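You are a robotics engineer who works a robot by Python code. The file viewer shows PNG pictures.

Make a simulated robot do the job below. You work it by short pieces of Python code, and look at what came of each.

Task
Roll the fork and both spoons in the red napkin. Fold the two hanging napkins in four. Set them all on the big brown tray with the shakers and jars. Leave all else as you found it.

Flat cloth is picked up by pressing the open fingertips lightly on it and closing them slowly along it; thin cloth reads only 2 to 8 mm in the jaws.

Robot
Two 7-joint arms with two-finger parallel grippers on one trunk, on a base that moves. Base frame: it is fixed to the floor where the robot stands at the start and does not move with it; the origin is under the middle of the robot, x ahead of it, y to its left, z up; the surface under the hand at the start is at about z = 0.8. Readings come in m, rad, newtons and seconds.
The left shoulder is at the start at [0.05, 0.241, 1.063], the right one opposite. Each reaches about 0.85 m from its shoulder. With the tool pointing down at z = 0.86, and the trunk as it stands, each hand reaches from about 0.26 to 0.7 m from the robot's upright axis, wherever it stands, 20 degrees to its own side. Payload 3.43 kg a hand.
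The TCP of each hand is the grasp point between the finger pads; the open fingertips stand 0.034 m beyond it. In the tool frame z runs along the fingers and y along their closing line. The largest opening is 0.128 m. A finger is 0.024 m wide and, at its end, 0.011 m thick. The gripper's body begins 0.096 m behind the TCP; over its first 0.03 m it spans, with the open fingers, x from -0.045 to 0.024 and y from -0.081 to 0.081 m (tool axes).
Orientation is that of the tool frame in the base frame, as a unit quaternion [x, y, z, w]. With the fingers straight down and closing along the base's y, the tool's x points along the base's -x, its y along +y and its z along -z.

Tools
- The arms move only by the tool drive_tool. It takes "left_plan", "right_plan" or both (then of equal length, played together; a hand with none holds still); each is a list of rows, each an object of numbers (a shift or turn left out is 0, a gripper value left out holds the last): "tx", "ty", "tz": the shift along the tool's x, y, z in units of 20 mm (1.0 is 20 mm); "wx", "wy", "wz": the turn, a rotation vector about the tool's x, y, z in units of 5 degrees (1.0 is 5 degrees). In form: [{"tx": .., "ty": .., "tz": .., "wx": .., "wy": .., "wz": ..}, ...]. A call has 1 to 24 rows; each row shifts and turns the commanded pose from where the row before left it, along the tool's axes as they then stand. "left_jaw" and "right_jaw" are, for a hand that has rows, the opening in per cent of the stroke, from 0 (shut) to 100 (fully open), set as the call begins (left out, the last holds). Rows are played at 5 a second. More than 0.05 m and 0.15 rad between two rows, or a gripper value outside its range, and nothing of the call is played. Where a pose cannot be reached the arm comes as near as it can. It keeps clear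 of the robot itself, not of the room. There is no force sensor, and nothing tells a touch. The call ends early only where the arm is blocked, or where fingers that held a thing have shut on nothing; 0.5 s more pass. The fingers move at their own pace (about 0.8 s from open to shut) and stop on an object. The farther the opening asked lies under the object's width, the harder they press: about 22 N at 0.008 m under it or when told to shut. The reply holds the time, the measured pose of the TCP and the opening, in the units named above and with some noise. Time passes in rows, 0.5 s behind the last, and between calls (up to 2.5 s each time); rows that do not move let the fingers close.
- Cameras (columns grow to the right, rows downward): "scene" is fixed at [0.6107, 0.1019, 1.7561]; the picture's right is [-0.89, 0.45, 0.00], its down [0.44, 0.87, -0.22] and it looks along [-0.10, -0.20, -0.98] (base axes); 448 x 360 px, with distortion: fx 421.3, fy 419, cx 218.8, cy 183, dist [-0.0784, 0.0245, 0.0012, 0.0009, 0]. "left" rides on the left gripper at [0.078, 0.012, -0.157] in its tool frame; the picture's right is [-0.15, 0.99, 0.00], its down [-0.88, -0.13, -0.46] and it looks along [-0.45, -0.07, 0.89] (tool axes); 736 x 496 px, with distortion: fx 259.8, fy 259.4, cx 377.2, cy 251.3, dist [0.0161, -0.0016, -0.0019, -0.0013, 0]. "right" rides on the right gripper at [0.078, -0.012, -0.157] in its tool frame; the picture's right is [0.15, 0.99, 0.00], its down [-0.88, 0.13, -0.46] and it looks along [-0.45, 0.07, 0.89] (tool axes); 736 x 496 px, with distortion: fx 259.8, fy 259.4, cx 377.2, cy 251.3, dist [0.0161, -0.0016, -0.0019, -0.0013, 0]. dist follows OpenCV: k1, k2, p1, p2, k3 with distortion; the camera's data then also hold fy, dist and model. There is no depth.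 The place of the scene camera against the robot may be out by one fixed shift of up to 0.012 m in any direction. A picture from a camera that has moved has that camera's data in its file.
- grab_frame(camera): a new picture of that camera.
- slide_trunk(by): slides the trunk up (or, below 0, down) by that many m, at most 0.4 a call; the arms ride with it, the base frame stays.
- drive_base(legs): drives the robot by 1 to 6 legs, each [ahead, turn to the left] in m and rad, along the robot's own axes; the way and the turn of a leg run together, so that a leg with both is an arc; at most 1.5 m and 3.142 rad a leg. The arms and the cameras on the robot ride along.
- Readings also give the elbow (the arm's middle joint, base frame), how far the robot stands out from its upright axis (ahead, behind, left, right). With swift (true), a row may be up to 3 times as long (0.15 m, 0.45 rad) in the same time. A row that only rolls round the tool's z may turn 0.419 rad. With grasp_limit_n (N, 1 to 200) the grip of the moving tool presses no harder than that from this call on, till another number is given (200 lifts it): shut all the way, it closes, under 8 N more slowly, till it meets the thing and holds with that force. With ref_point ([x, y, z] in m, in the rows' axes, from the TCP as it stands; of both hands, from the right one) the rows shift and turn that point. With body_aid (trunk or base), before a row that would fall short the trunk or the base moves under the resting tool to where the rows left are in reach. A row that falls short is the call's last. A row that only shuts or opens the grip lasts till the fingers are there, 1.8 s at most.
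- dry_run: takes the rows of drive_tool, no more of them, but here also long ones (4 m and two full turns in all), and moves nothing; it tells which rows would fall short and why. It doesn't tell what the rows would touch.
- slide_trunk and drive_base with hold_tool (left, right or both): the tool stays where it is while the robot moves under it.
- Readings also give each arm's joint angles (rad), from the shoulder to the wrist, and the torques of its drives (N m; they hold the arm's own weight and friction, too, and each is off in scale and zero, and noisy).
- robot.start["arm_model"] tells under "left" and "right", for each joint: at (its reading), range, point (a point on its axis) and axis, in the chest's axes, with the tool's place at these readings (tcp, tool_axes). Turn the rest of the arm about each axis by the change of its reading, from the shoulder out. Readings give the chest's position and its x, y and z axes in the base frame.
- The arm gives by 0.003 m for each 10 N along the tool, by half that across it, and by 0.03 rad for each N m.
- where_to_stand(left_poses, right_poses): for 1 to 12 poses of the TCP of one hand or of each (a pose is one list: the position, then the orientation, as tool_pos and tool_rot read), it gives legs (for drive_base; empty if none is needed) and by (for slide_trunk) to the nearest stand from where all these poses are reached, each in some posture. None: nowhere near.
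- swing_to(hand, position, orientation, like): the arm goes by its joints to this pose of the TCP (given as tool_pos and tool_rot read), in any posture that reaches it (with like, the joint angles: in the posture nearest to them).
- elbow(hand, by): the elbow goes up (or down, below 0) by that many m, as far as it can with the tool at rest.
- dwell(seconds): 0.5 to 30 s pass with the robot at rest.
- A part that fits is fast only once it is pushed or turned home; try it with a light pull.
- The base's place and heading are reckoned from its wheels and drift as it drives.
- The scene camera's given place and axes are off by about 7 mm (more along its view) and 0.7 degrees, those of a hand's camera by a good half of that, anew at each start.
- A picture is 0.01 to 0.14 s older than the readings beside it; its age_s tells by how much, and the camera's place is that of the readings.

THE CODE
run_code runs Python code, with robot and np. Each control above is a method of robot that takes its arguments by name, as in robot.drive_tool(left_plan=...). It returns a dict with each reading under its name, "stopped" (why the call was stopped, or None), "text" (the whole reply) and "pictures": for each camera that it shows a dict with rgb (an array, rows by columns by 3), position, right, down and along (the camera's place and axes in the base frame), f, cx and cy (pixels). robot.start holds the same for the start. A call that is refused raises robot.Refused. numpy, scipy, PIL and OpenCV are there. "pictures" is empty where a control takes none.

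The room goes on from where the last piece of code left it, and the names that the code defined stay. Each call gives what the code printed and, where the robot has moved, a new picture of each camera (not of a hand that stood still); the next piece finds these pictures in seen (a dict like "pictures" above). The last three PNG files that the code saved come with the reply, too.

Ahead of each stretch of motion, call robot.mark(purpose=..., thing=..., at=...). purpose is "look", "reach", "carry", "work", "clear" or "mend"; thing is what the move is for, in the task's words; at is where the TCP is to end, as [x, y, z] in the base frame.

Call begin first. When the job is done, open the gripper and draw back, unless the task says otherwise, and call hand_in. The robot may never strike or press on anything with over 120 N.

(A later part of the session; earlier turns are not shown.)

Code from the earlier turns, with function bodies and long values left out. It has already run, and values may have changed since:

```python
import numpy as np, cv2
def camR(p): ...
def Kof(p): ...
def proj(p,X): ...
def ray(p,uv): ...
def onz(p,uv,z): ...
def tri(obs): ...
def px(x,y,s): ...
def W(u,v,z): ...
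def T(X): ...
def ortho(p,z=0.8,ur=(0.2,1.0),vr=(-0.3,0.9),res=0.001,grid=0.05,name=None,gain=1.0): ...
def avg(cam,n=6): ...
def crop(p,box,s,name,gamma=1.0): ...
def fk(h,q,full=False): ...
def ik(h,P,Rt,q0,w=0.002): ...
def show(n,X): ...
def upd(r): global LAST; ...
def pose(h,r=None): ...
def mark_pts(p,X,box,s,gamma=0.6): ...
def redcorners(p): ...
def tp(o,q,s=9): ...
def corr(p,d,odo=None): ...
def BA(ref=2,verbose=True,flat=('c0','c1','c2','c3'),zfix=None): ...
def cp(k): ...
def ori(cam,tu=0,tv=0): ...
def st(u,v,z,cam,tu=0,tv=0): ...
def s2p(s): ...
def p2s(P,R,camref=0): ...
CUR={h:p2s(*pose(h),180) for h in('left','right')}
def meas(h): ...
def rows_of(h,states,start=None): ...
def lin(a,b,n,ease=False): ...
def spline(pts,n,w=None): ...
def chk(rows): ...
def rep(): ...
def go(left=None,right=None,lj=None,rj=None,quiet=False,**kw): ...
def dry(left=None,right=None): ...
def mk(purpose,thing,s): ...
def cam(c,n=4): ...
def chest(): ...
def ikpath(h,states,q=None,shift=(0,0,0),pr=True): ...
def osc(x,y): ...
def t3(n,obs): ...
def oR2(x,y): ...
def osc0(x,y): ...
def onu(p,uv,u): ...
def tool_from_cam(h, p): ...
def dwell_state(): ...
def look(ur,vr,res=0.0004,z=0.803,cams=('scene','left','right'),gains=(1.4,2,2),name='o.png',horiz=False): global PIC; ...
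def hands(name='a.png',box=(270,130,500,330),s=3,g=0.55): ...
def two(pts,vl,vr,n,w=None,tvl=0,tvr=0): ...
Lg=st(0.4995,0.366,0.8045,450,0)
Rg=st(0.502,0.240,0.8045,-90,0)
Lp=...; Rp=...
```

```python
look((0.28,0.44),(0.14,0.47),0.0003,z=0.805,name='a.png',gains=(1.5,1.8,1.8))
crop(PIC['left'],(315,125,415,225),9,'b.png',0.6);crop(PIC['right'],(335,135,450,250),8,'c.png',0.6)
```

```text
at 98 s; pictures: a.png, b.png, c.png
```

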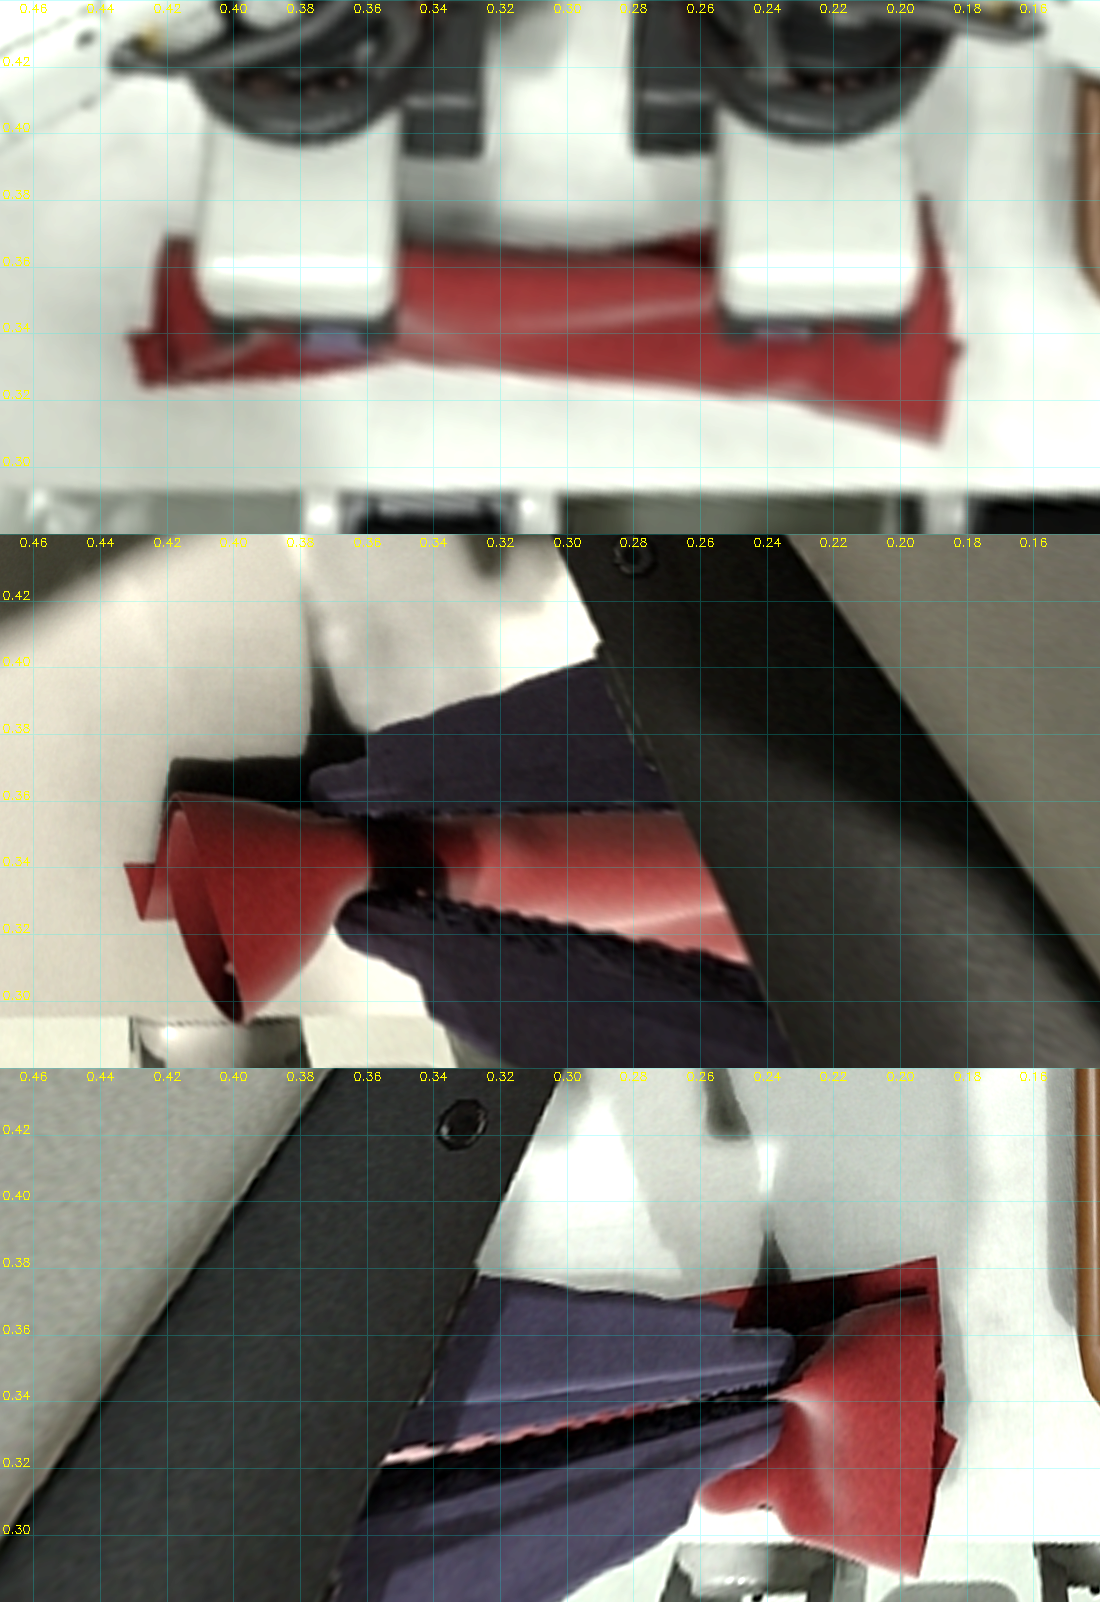

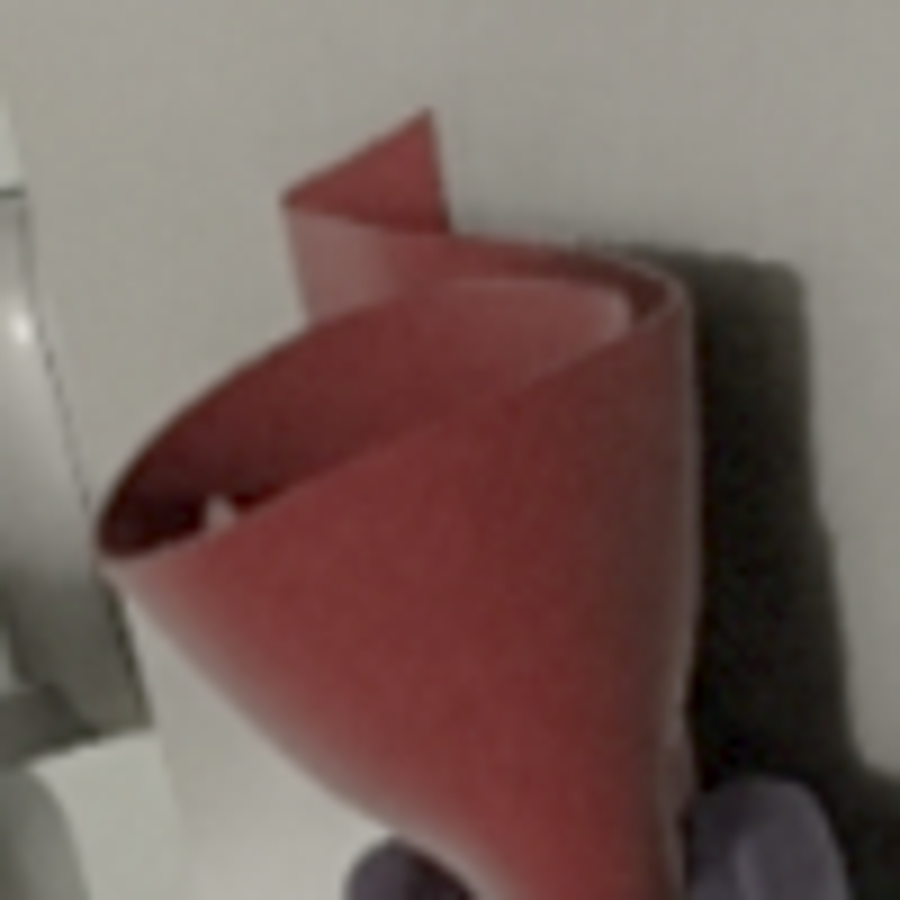

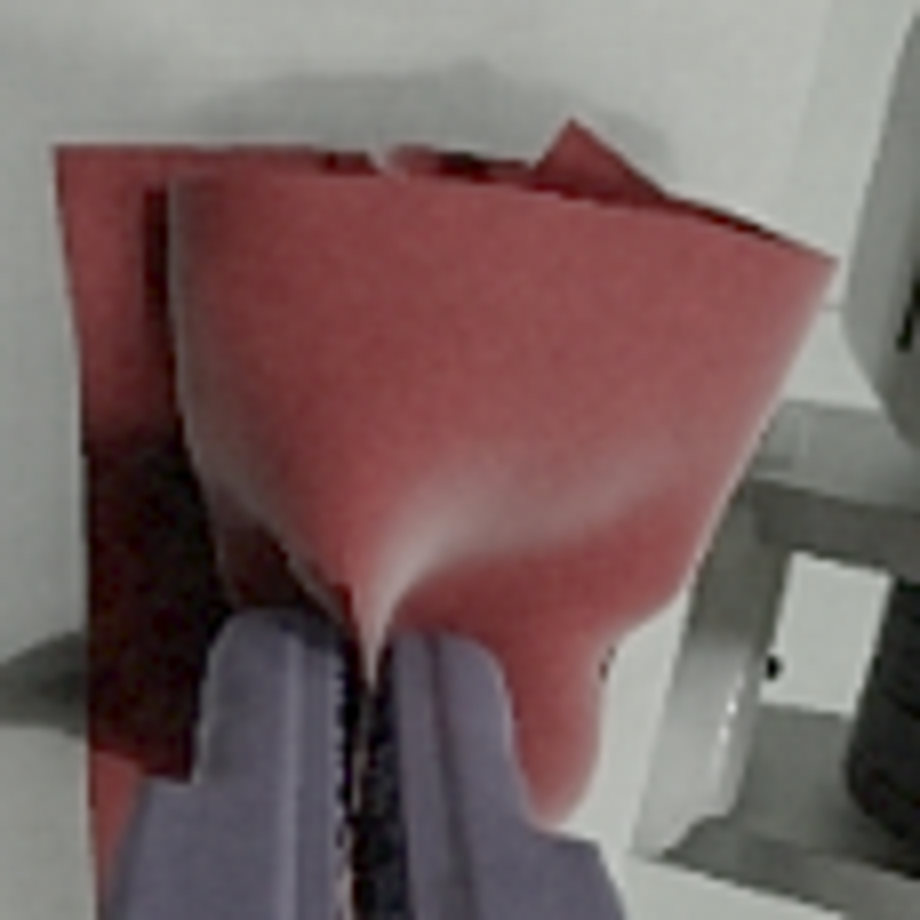

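```python
a,b=CUR['left'],CUR['right']
Lp=spline([a,st(0.375,0.366,0.845,450,-24),st(0.425,0.366,0.868,450,-8),st(0.425,0.366,0.845,450,0),st(0.398,0.366,0.822,450,2),st(0.378,0.366,0.811,450,2)],21,w=[4,5,4,3,4])
Rp=spline([b,st(0.375,0.240,0.852,-90,-24),st(0.425,0.240,0.878,-90,-8),st(0.425,0.240,0.855,-90,0),st(0.398,0.240,0.832,-90,2),st(0.378,0.240,0.821,-90,2)],21,w=[4,5,4,3,4])
dry(left=Lp,right=Rp)
mk('mend','red napkin',Rp[-1])
go(left=Lp,right=Rp)
hands(box=(250,90,520,330),s=3)
```

```text
every row is in reach
left at [0.3784 0.3664 0.8136] [450.2   2.1  -0.1] err mm [0.4 0.4 2.6] [ 0.2  0.1 -0.1] w 0.0158 q [2.281, 0.55, -2.244, 2.262, -1.257, 1.023, 2.972]
right at [0.3796 0.2405 0.825 ] [-90.    2.2   0.3] err mm [1.6 0.5 4. ] [0.  0.2 0.3] w 0.0031 q [2.419, -0.031, -2.22, 1.969, -0.82, 0.817, 3.005]
at 103 s; pictures: scene, right, left, a.png
```

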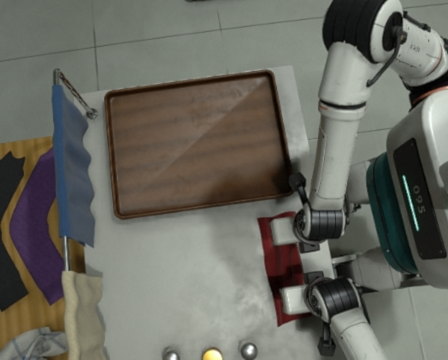

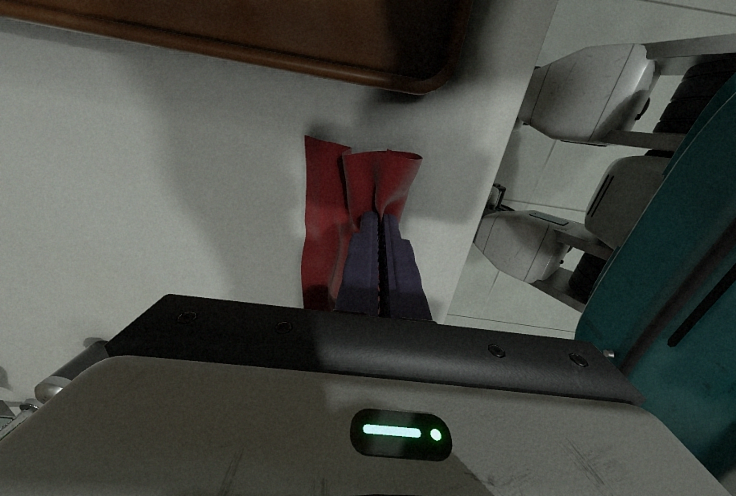

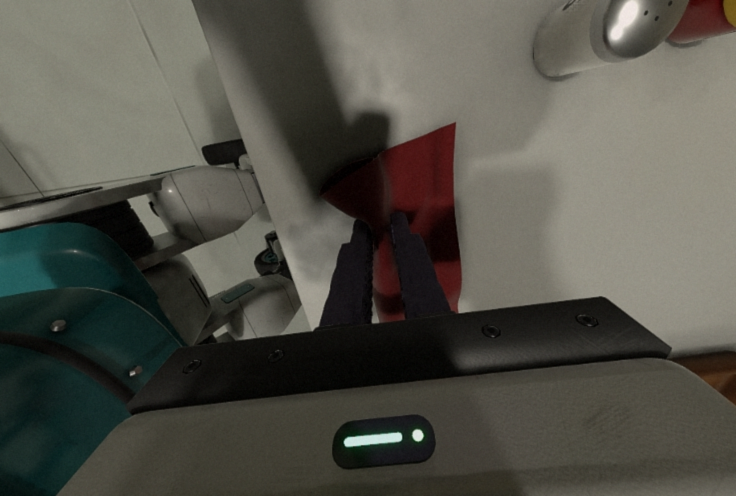

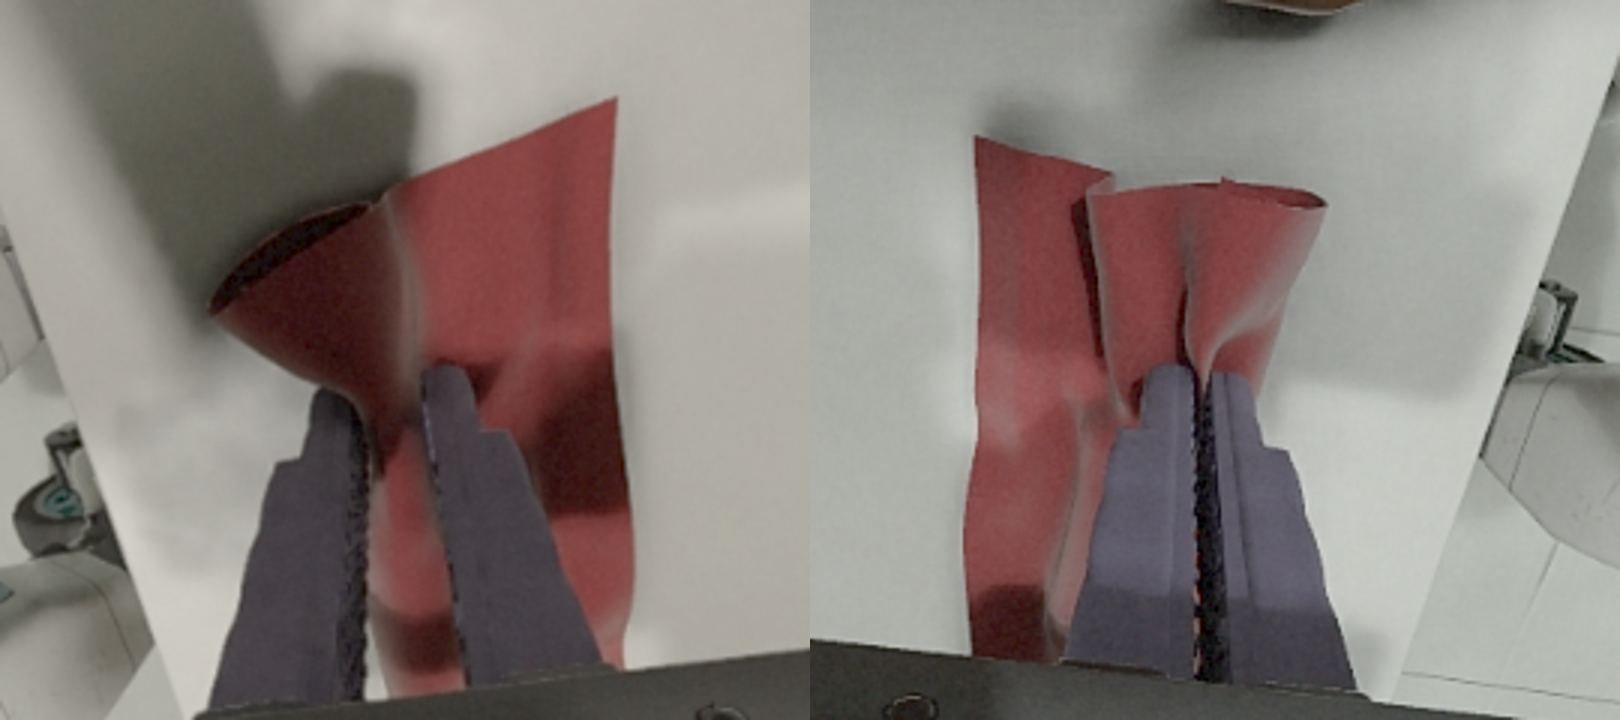

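```python
look((0.28,0.46),(0.14,0.47),0.00035,z=0.803,name='a.png',gains=(1.5,1.8,1.8))
s=PIC['scene']
for z in(0.75,0.85,0.95): show('teal',onz(s,(367,205),z))
for z in(1.0,1.1): show('chest',onz(s,(384,170),z))
for uv in((575,340),(590,250),(640,110)):
    d=T(ray(PIC['right'],uv)[0]);o=T(PIC['right']['position']);print([np.round(o+d*(u-o[0])/d[0],3) for u in(0.17,0.19,0.21)])
a,b=CUR['left'],CUR['right']
ptsL=[(0.355,0.835,-6),(0.30,0.866,-18),(0.262,0.858,-26),(0.262,0.832,-28),(0.30,0.826,-28),(0.352,0.820,-28)]
Lp=spline([a]+[st(u,0.366,z,450,t) for u,z,t in ptsL],26,w=[3,4,3,3,4,6])
Rp=spline([b]+[st(u,0.240,z+0.008,-90,t) for u,z,t in ptsL],26,w=[3,4,3,3,4,6])
dry(left=Lp[1::2],right=Rp[1::2])
```

```text
teal [0.1634 0.1882 0.75  ]
teal [0.2005 0.1995 0.85  ]
teal [0.2377 0.2109 0.95  ]
chest [0.2092 0.1549 1.    ]
chest [0.2524 0.1743 1.1   ]
[array([0.17 , 0.328, 0.819]), array([0.19 , 0.313, 0.837]), array([0.21 , 0.298, 0.856])]
[array([0.17 , 0.248, 0.78 ]), array([0.19 , 0.24 , 0.802]), array([0.21 , 0.233, 0.824])]
[array([0.17 , 0.127, 0.75 ]), array([0.19 , 0.131, 0.775]), array([0.21 , 0.134, 0.799])]
every row is in reach
at 103 s; pictures: scene, a.png
```

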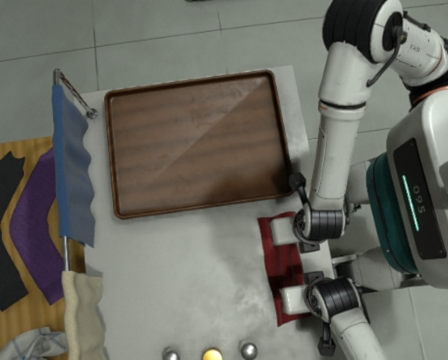

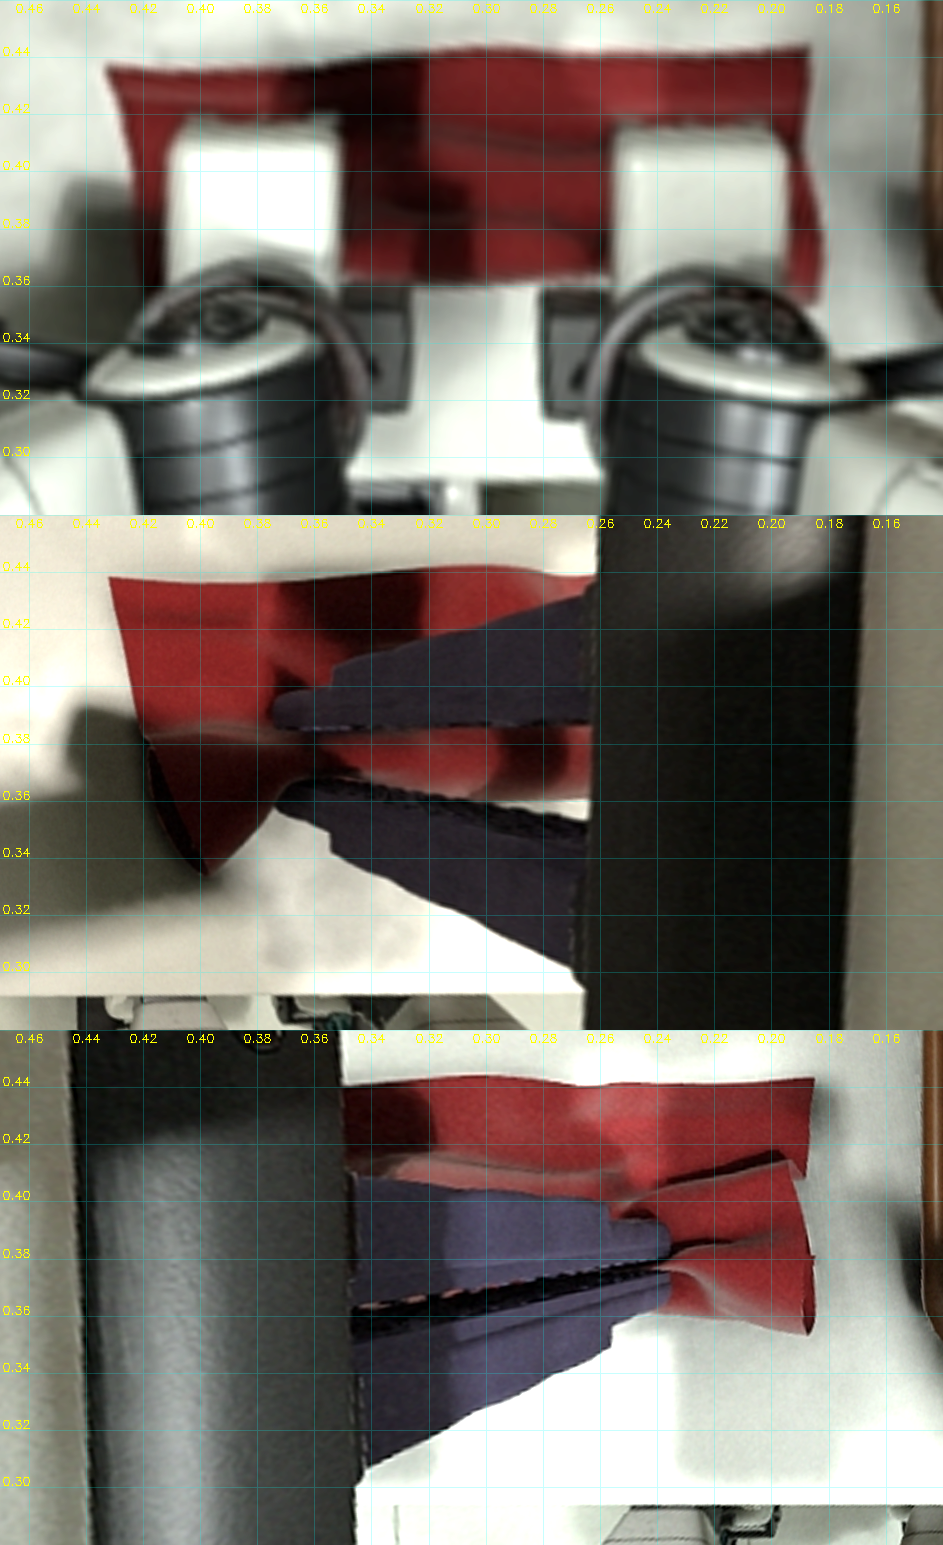

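```python
mk('work','red napkin',Rp[-1])
go(left=Lp[:15],right=Rp[:15])
hands('a.png',box=(250,90,520,330),s=3)
```

```text
left at [0.2617 0.3665 0.8321] [449.8 -27.9   0. ] err mm [-0.6  0.5  0.7] [-0.2  0.1  0. ] w 0.0155 q [2.143, 0.586, -2.161, 2.196, -0.799, 1.257, 2.752]
right at [0.2624 0.2402 0.8398] [-90.1 -28.1   0.1] err mm [0.  0.2 0.5] [-0.1 -0.1  0.1] w 0.0031 q [2.217, 0.058, -2.131, 1.913, -0.445, 1.063, 2.779]
at 107 s; pictures: scene, right, left, a.png
```

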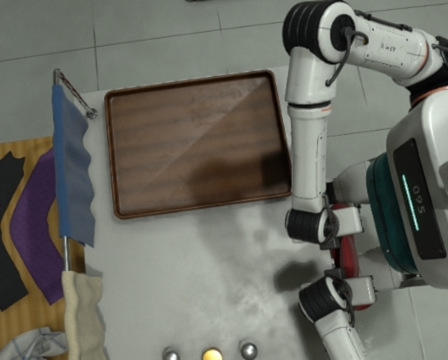

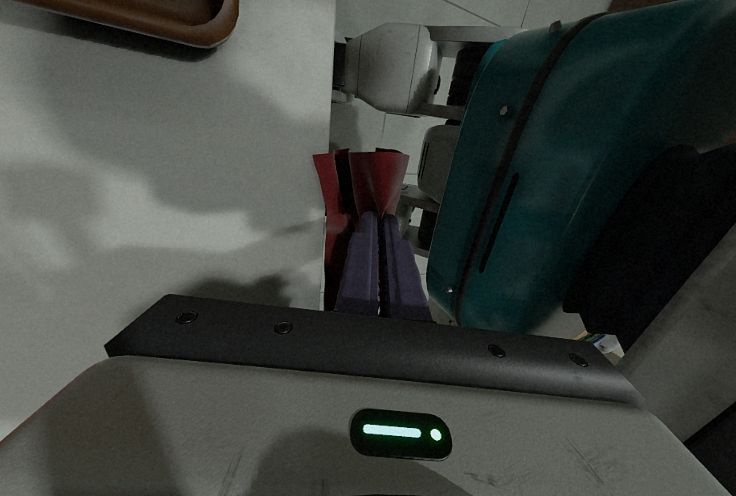

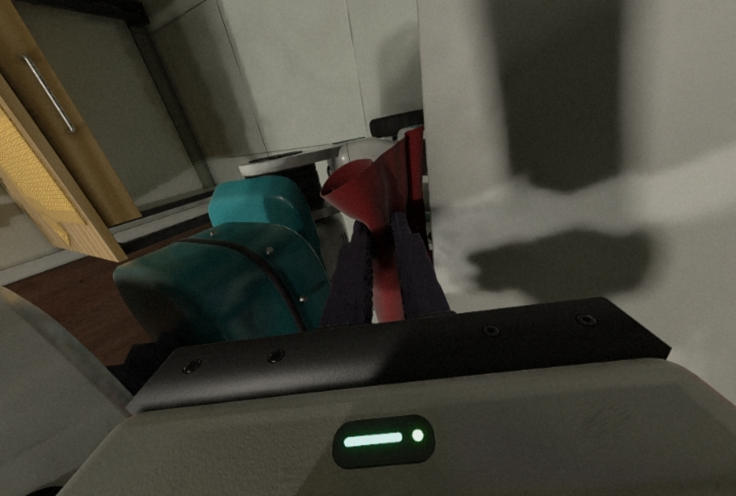

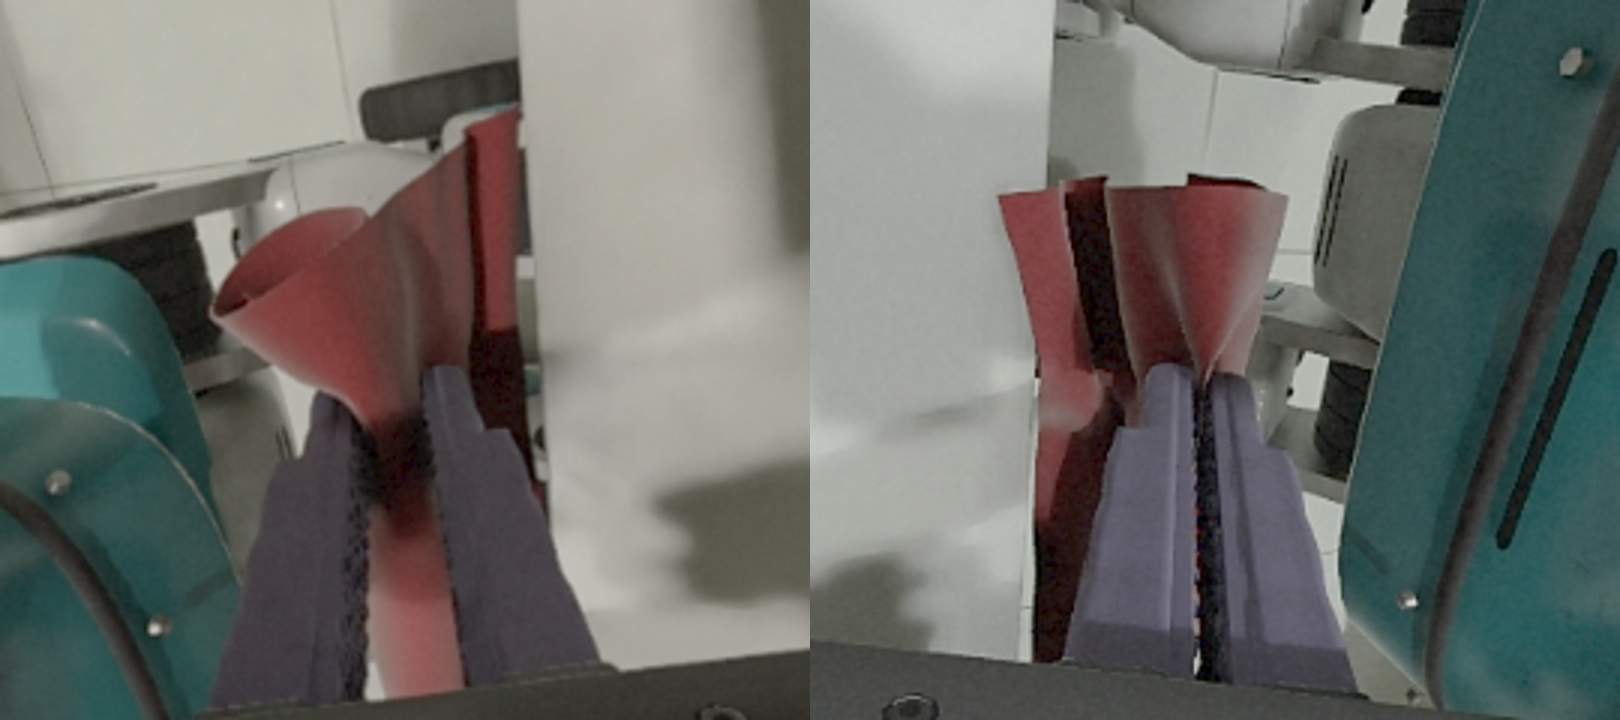

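```python
a,b=CUR['left'],CUR['right']
Lp=spline([a,st(0.252,0.366,0.832,450,-28),st(0.252,0.366,0.812,450,-28)],6,w=[1,1.5])
Rp=spline([b,st(0.247,0.240,0.839,-90,-28),st(0.247,0.240,0.813,-90,-28)],6,w=[1,1.5])
dry(left=Lp,right=Rp)
mk('work','red napkin',Rp[-1])
go(left=Lp,right=Rp)
hands('a.png',box=(250,90,520,330),s=3)
```

```text
every row is in reach
left at [0.2514 0.3664 0.8123] [449.8 -27.8   0. ] err mm [-0.6  0.4  0.3] [-0.2  0.2  0. ] w 0.0154 q [2.122, 0.565, -2.206, 2.232, -0.841, 1.183, 2.768]
right at [0.247  0.2404 0.8137] [-90.  -28.1   0.2] err mm [0.  0.4 0.7] [-0.  -0.1  0.2] w 0.0031 q [2.187, 0.021, -2.161, 1.96, -0.471, 0.967, 2.796]
at 109 s; pictures: scene, right, left, a.png
```

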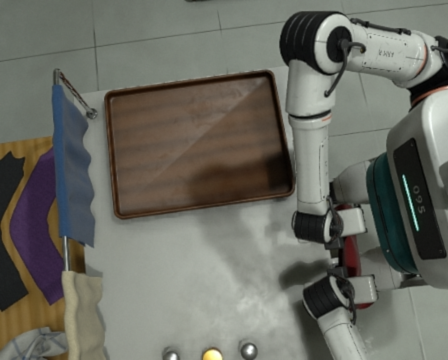

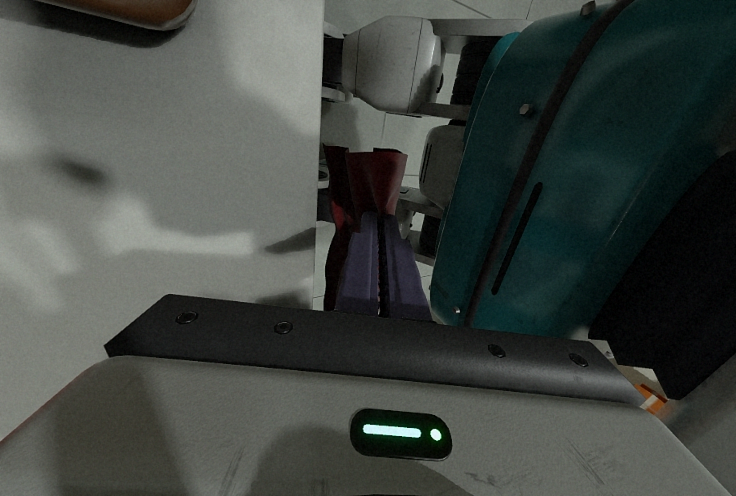

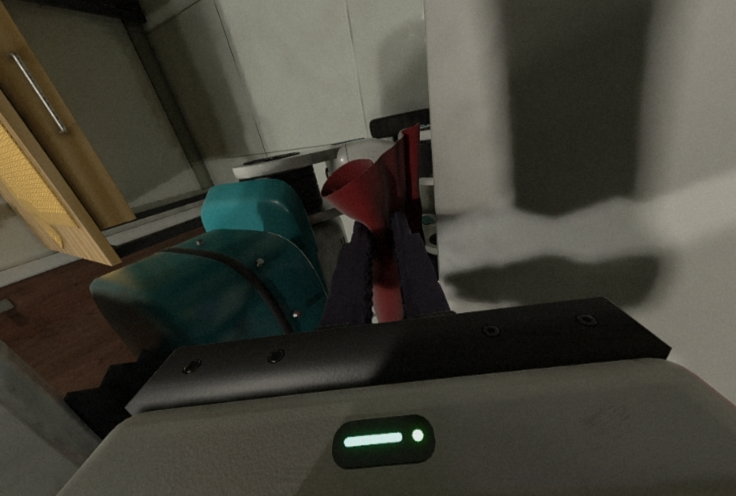

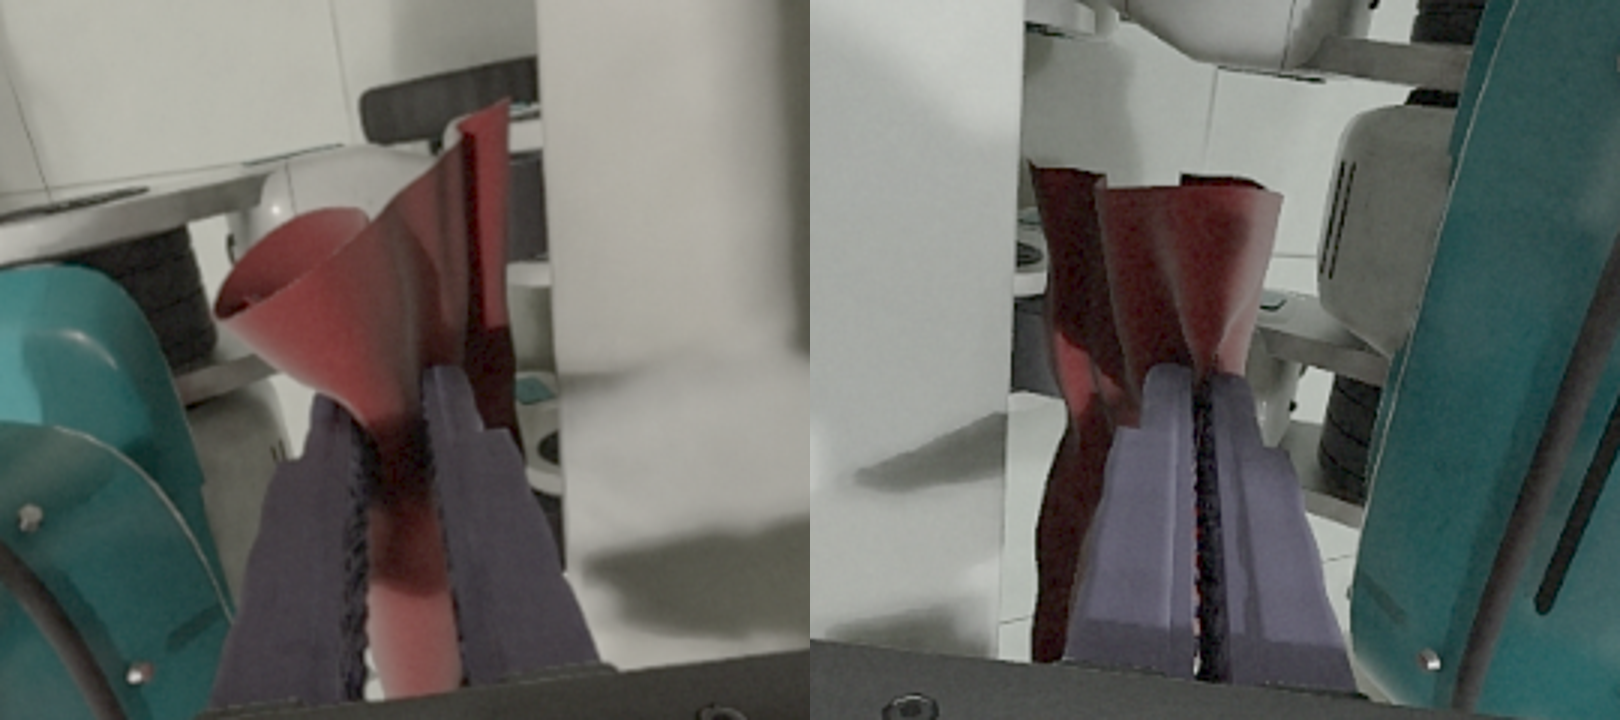

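```python
a,b=CUR['left'],CUR['right']
Lp=spline([a,st(0.268,0.366,0.819,450,-28),st(0.286,0.366,0.824,450,-28),st(0.32,0.366,0.823,450,-29),st(0.360,0.366,0.8185,450,-30)],16,w=[3,3,4,5])
Rp=spline([b,st(0.267,0.240,0.825,-90,-28),st(0.286,0.240,0.832,-90,-28),st(0.32,0.240,0.831,-90,-29),st(0.360,0.240,0.824,-90,-30)],16,w=[3,3,4,5])
mk('work','red napkin',Rp[-1])
go(left=Lp,right=Rp)
hands('a.png',box=(250,90,520,330),s=3)
look((0.28,0.44),(0.14,0.47),0.0003,z=0.803,name='b.png',cams=('scene',),gains=(1.5,))
```

```text
left at [0.3596 0.3664 0.8194] [449.8 -29.8   0. ] err mm [-0.4  0.4  0.9] [-0.2  0.2  0. ] w 0.0156 q [2.012, 0.475, -2.173, 1.777, -0.775, 1.419, 2.51]
right at [0.3596 0.2397 0.8248] [-90.2 -29.8   0. ] err mm [-0.4 -0.3  0.8] [-0.2  0.2  0. ] w 0.0031 q [2.058, 0.031, -2.208, 1.534, -0.471, 1.29, 2.578]
at 113 s; pictures: scene, right, left, a.png, b.png
```

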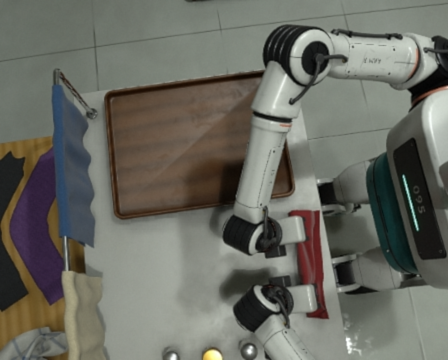

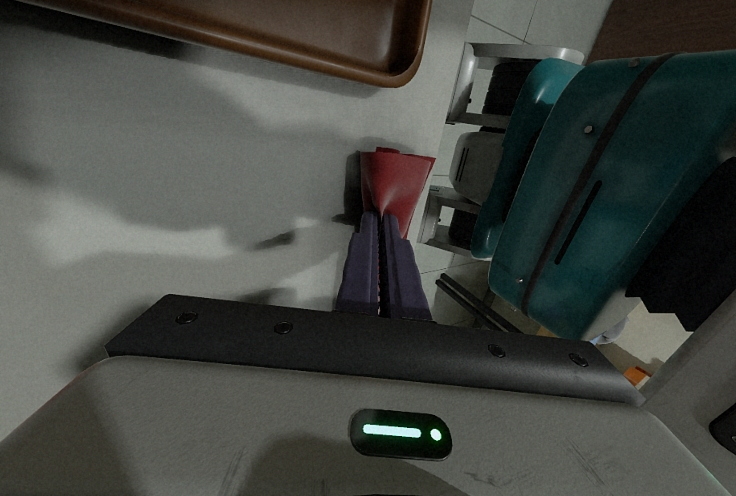

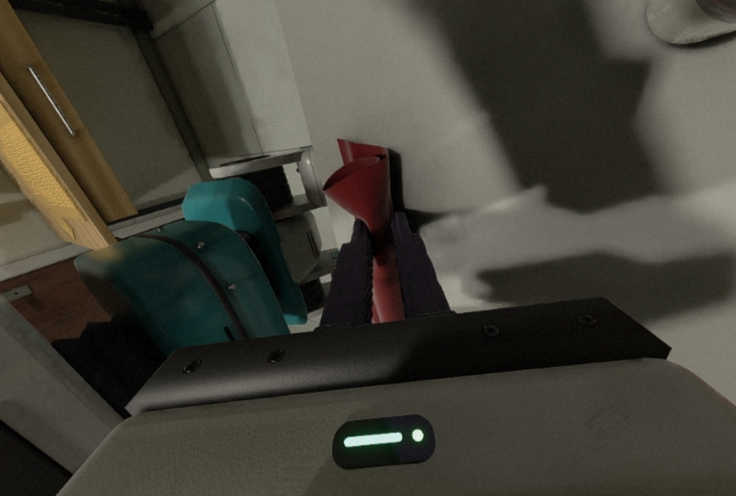

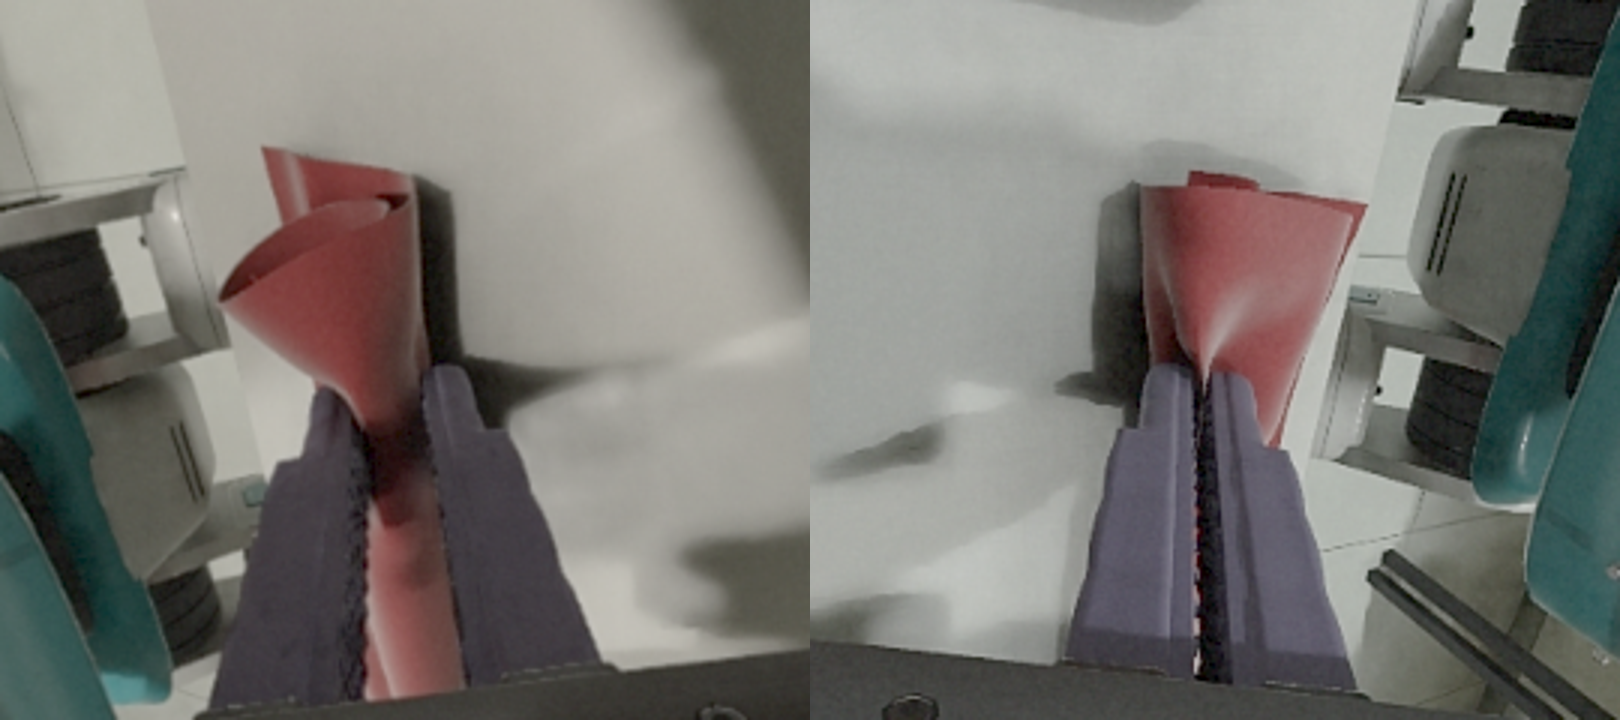

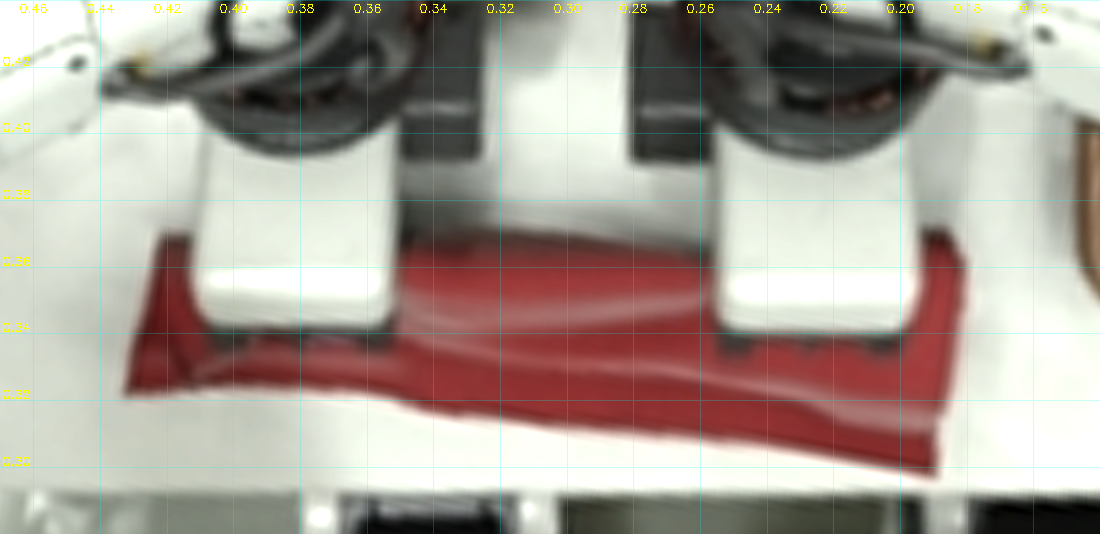

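```python
a,b=CUR['left'],CUR['right']
mk('clear','red napkin',b+[0.06,0,0.08,0,0,0])
go(left=lin(a,a+[0.001,0,0.004,0,0,0],3),right=lin(b,b+[0.001,0,0.003,0,0,0],3),lj=34,rj=24,quiet=True,grasp_limit_n=200)
Lp=spline([CUR['left'],st(0.375,0.368,0.855,450,-26),st(0.43,0.372,0.91,450,-10)],9,w=[4,5])
Rp=spline([CUR['right'],st(0.375,0.236,0.859,-90,-26),st(0.43,0.20,0.91,-90,-10)],9,w=[4,5])
go(left=Lp,right=Rp)
look((0.27,0.42),(0.14,0.47),0.0003,z=0.81,name='a.png',gains=(1.5,1.8,1.8))
sh=(0.05,0,0)
for nm,h,seq in [('L out','left',[st(0.6,0.3,1.0,450,15),st(0.815,0.165,1.02,450,42),st(0.72,0.165,1.16,450,40),st(0.55,0.41,0.96,450,10),st(0.41,0.41,0.81,450,15)]),
 ('L in','left',[st(0.5,0.3,1.0,360,5),st(0.6,0.3,1.0,270,15),st(0.815,0.165,1.02,270,42),st(0.72,0.165,1.16,270,40),st(0.55,0.41,0.96,270,10),st(0.42,0.41,0.81,270,30),st(0.42,0.30,0.80,180,0),st(0.595,0.2,0.80,180),st(0.39,0.11,0.81,180)]),
 ('R out','right',[st(0.6,0.0,1.0,-90,15),st(0.815,-0.05,1.02,-90,42),st(0.815,0.305,1.02,-90,42),st(0.72,0.3,1.16,-90,40),st(0.55,0.19,0.96,-90,10),st(0.42,0.19,0.81,-90,10),st(0.54,0.3,0.8,0),st(0.71,0.2,0.8,0)]),
 ('R in','right',[st(0.5,0.0,1.0,0,5),st(0.6,0.0,1.0,90,15),st(0.815,-0.05,1.02,90,42),st(0.815,0.305,1.02,90,42),st(0.72,0.3,1.16,90,40),st(0.55,0.19,0.96,90,10),st(0.42,0.19,0.81,90,30),st(0.42,0.3,0.8,180),st(0.595,0.34,0.8,180),st(0.39,0.11,0.81,180)])]:
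    print(nm);ikpath(h,seq,shift=sh)
```

```text
left at [0.4299 0.3718 0.9101] [449.9 -10.   -0.2] err mm [-0.1 -0.2  0.1] [-0.1 -0.  -0.2] w 0.0336 q [2.262, 0.532, -2.089, 1.789, -0.866, 1.443, 2.555]
right at [0.4307 0.2    0.91  ] [-90.3 -10.3   0.2] err mm [0.7 0.  0. ] [-0.3 -0.3  0.2] w 0.0241 q [2.353, 0.164, -2.197, 1.634, -0.595, 1.281, 2.601]
L out
[  0.6   0.3   1.  450.   15.    0. ] [ 2.37  0.29 -2.02  1.53 -1.03  1.34  2.6 ] 0.0 0.0
[  0.815   0.165   1.02  450.     42.      0.   ] [ 2.06 -0.33 -2.16  0.54 -1.24  1.1   2.41] 0.0001 0.0
[  0.72    0.165   1.16  450.     40.      0.   ] [ 2.39 -0.26 -2.01  0.67 -1.12  1.37  2.41] 0.0 0.0
[  0.55   0.41   0.96 450.    10.     0.  ] [ 2.5   0.6  -2.22  1.84 -1.01  1.28  2.5 ] 0.0 0.0
[  0.41   0.41   0.81 450.    15.     0.  ] [ 2.56  0.63 -2.54  2.48 -1.41  0.82  2.97] 0.0119 0.107
L in
[  0.5   0.3   1.  360.    5.    0. ] [ 2.26  0.42 -1.73  1.73 -1.02  1.58  1.24] 0.0 0.0
[  0.6   0.3   1.  270.   15.    0. ] [ 2.13  0.36 -1.68  1.53 -1.29  1.57 -0.44] 0.0 0.0
[  0.815   0.165   1.02  270.     42.      0.   ] [ 1.97 -0.3  -1.86  0.54 -1.57  1.19 -0.71] 0.0001 0.0
[  0.72    0.165   1.16  270.     40.      0.   ] [ 2.28 -0.23 -1.71  0.67 -1.44  1.47 -0.7 ] 0.0 0.0
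[  0.55   0.41   0.96 270.    10.     0.  ] [ 2.23  0.71 -1.87  1.84 -1.21  1.5  -0.53] 0.0 0.0
[  0.42   0.41   0.81 270.    30.     0.  ] [ 1.84  0.76 -1.84  2.48 -1.85  1.49  0.17] 0.0361 0.204
[  0.42   0.3    0.8  180.     0.     0.  ] [ 1.7   0.48 -1.67  2.15 -1.5   1.48 -1.51] 0.0 0.0
[  0.595   0.2     0.8   180.      0.      0.   ] [ 1.64  0.03 -1.66  1.2  -1.48  1.52 -2.01] 0.0 0.0
[  0.39   0.11   0.81 180.     0.     0.  ] [ 1.7  -0.16 -1.61  1.69 -1.45  1.49 -1.33] 0.0 0.0
R out
[  0.6   0.    1.  -90.   15.    0. ] [ 2.65  0.63 -2.41  1.73 -0.97  1.25  2.32] 0.0 0.0
[  0.815  -0.05    1.02  -90.     42.      0.   ] [ 2.38  0.55 -2.46  1.32 -1.24  0.79  2.2 ] 0.0 0.0
[  0.815   0.305   1.02  -90.     42.      0.   ] [ 2.08 -0.35 -2.3   0.53 -1.1   1.09  2.43] 0.0001 0.0
[  0.72   0.3    1.16 -90.    40.     0.  ] [ 2.43 -0.28 -2.15  0.68 -0.98  1.34  2.42] 0.0 0.0
[  0.55   0.19   0.96 -90.    10.     0.  ] [ 2.51  0.19 -2.21  1.68 -0.8   1.17  2.67] 0.0 0.0
[  0.42   0.19   0.81 -90.    10.     0.  ] [ 2.71 -0.18 -2.41  2.24 -0.71  0.43  2.97] 0.0 0.0
[0.54 0.3  0.8  0.   0.   0.  ] [ 2.08 -0.16 -2.22  1.36 -0.83  1.07  1.18] 0.0 0.0
[0.71 0.2  0.8  0.   0.   0.  ] [ 1.77 -0.13 -2.26  0.57 -0.85  1.39  0.59] 0.0001 0.0
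R in
[0.5 0.  1.  0.  5.  0. ] [ 2.52  0.86 -2.05  1.92 -1.    1.6   0.96] 0.0 0.0
[ 0.6  0.   1.  90.  15.   0. ] [ 2.33  0.8  -1.94  1.74 -1.24  1.52 -0.68] 0.0 0.0
[ 0.815 -0.05   1.02  90.    42.     0.   ] [ 2.14  0.7  -2.    1.32 -1.58  1.04 -0.89] 0.0 0.0
[ 0.815  0.305  1.02  90.    42.     0.   ] [ 1.99 -0.3  -1.93  0.53 -1.52  1.19 -0.68] 0.0001 0.0
[ 0.72  0.3   1.16 90.   40.    0.  ] [ 2.3  -0.22 -1.78  0.68 -1.39  1.47 -0.66] 0.0 0.0
[ 0.55  0.19  0.96 90.   10.    0.  ] [ 2.23  0.32 -1.85  1.68 -1.12  1.42 -0.29] 0.0 0.0
[ 0.42  0.19  0.81 90.   30.    0.  ] [ 2.    0.11 -1.9   2.44 -1.89  1.44  0.82] 0.0 0.0
[  0.42   0.3    0.8  180.     0.     0.  ] [ 1.69  0.03 -1.65  1.79 -1.47  1.47 -1.36] 0.0 0.0
[  0.595   0.34    0.8   180.      0.      0.   ] [ 1.63 -0.22 -1.66  0.89 -1.46  1.53 -2.01] 0.0 0.0
[  0.39   0.11   0.81 180.     0.     0.  ] [ 1.72  0.68 -1.65  2.36 -1.48  1.5  -1.44] 0.0 0.0
at 116 s; pictures: scene, right, left, a.png
```

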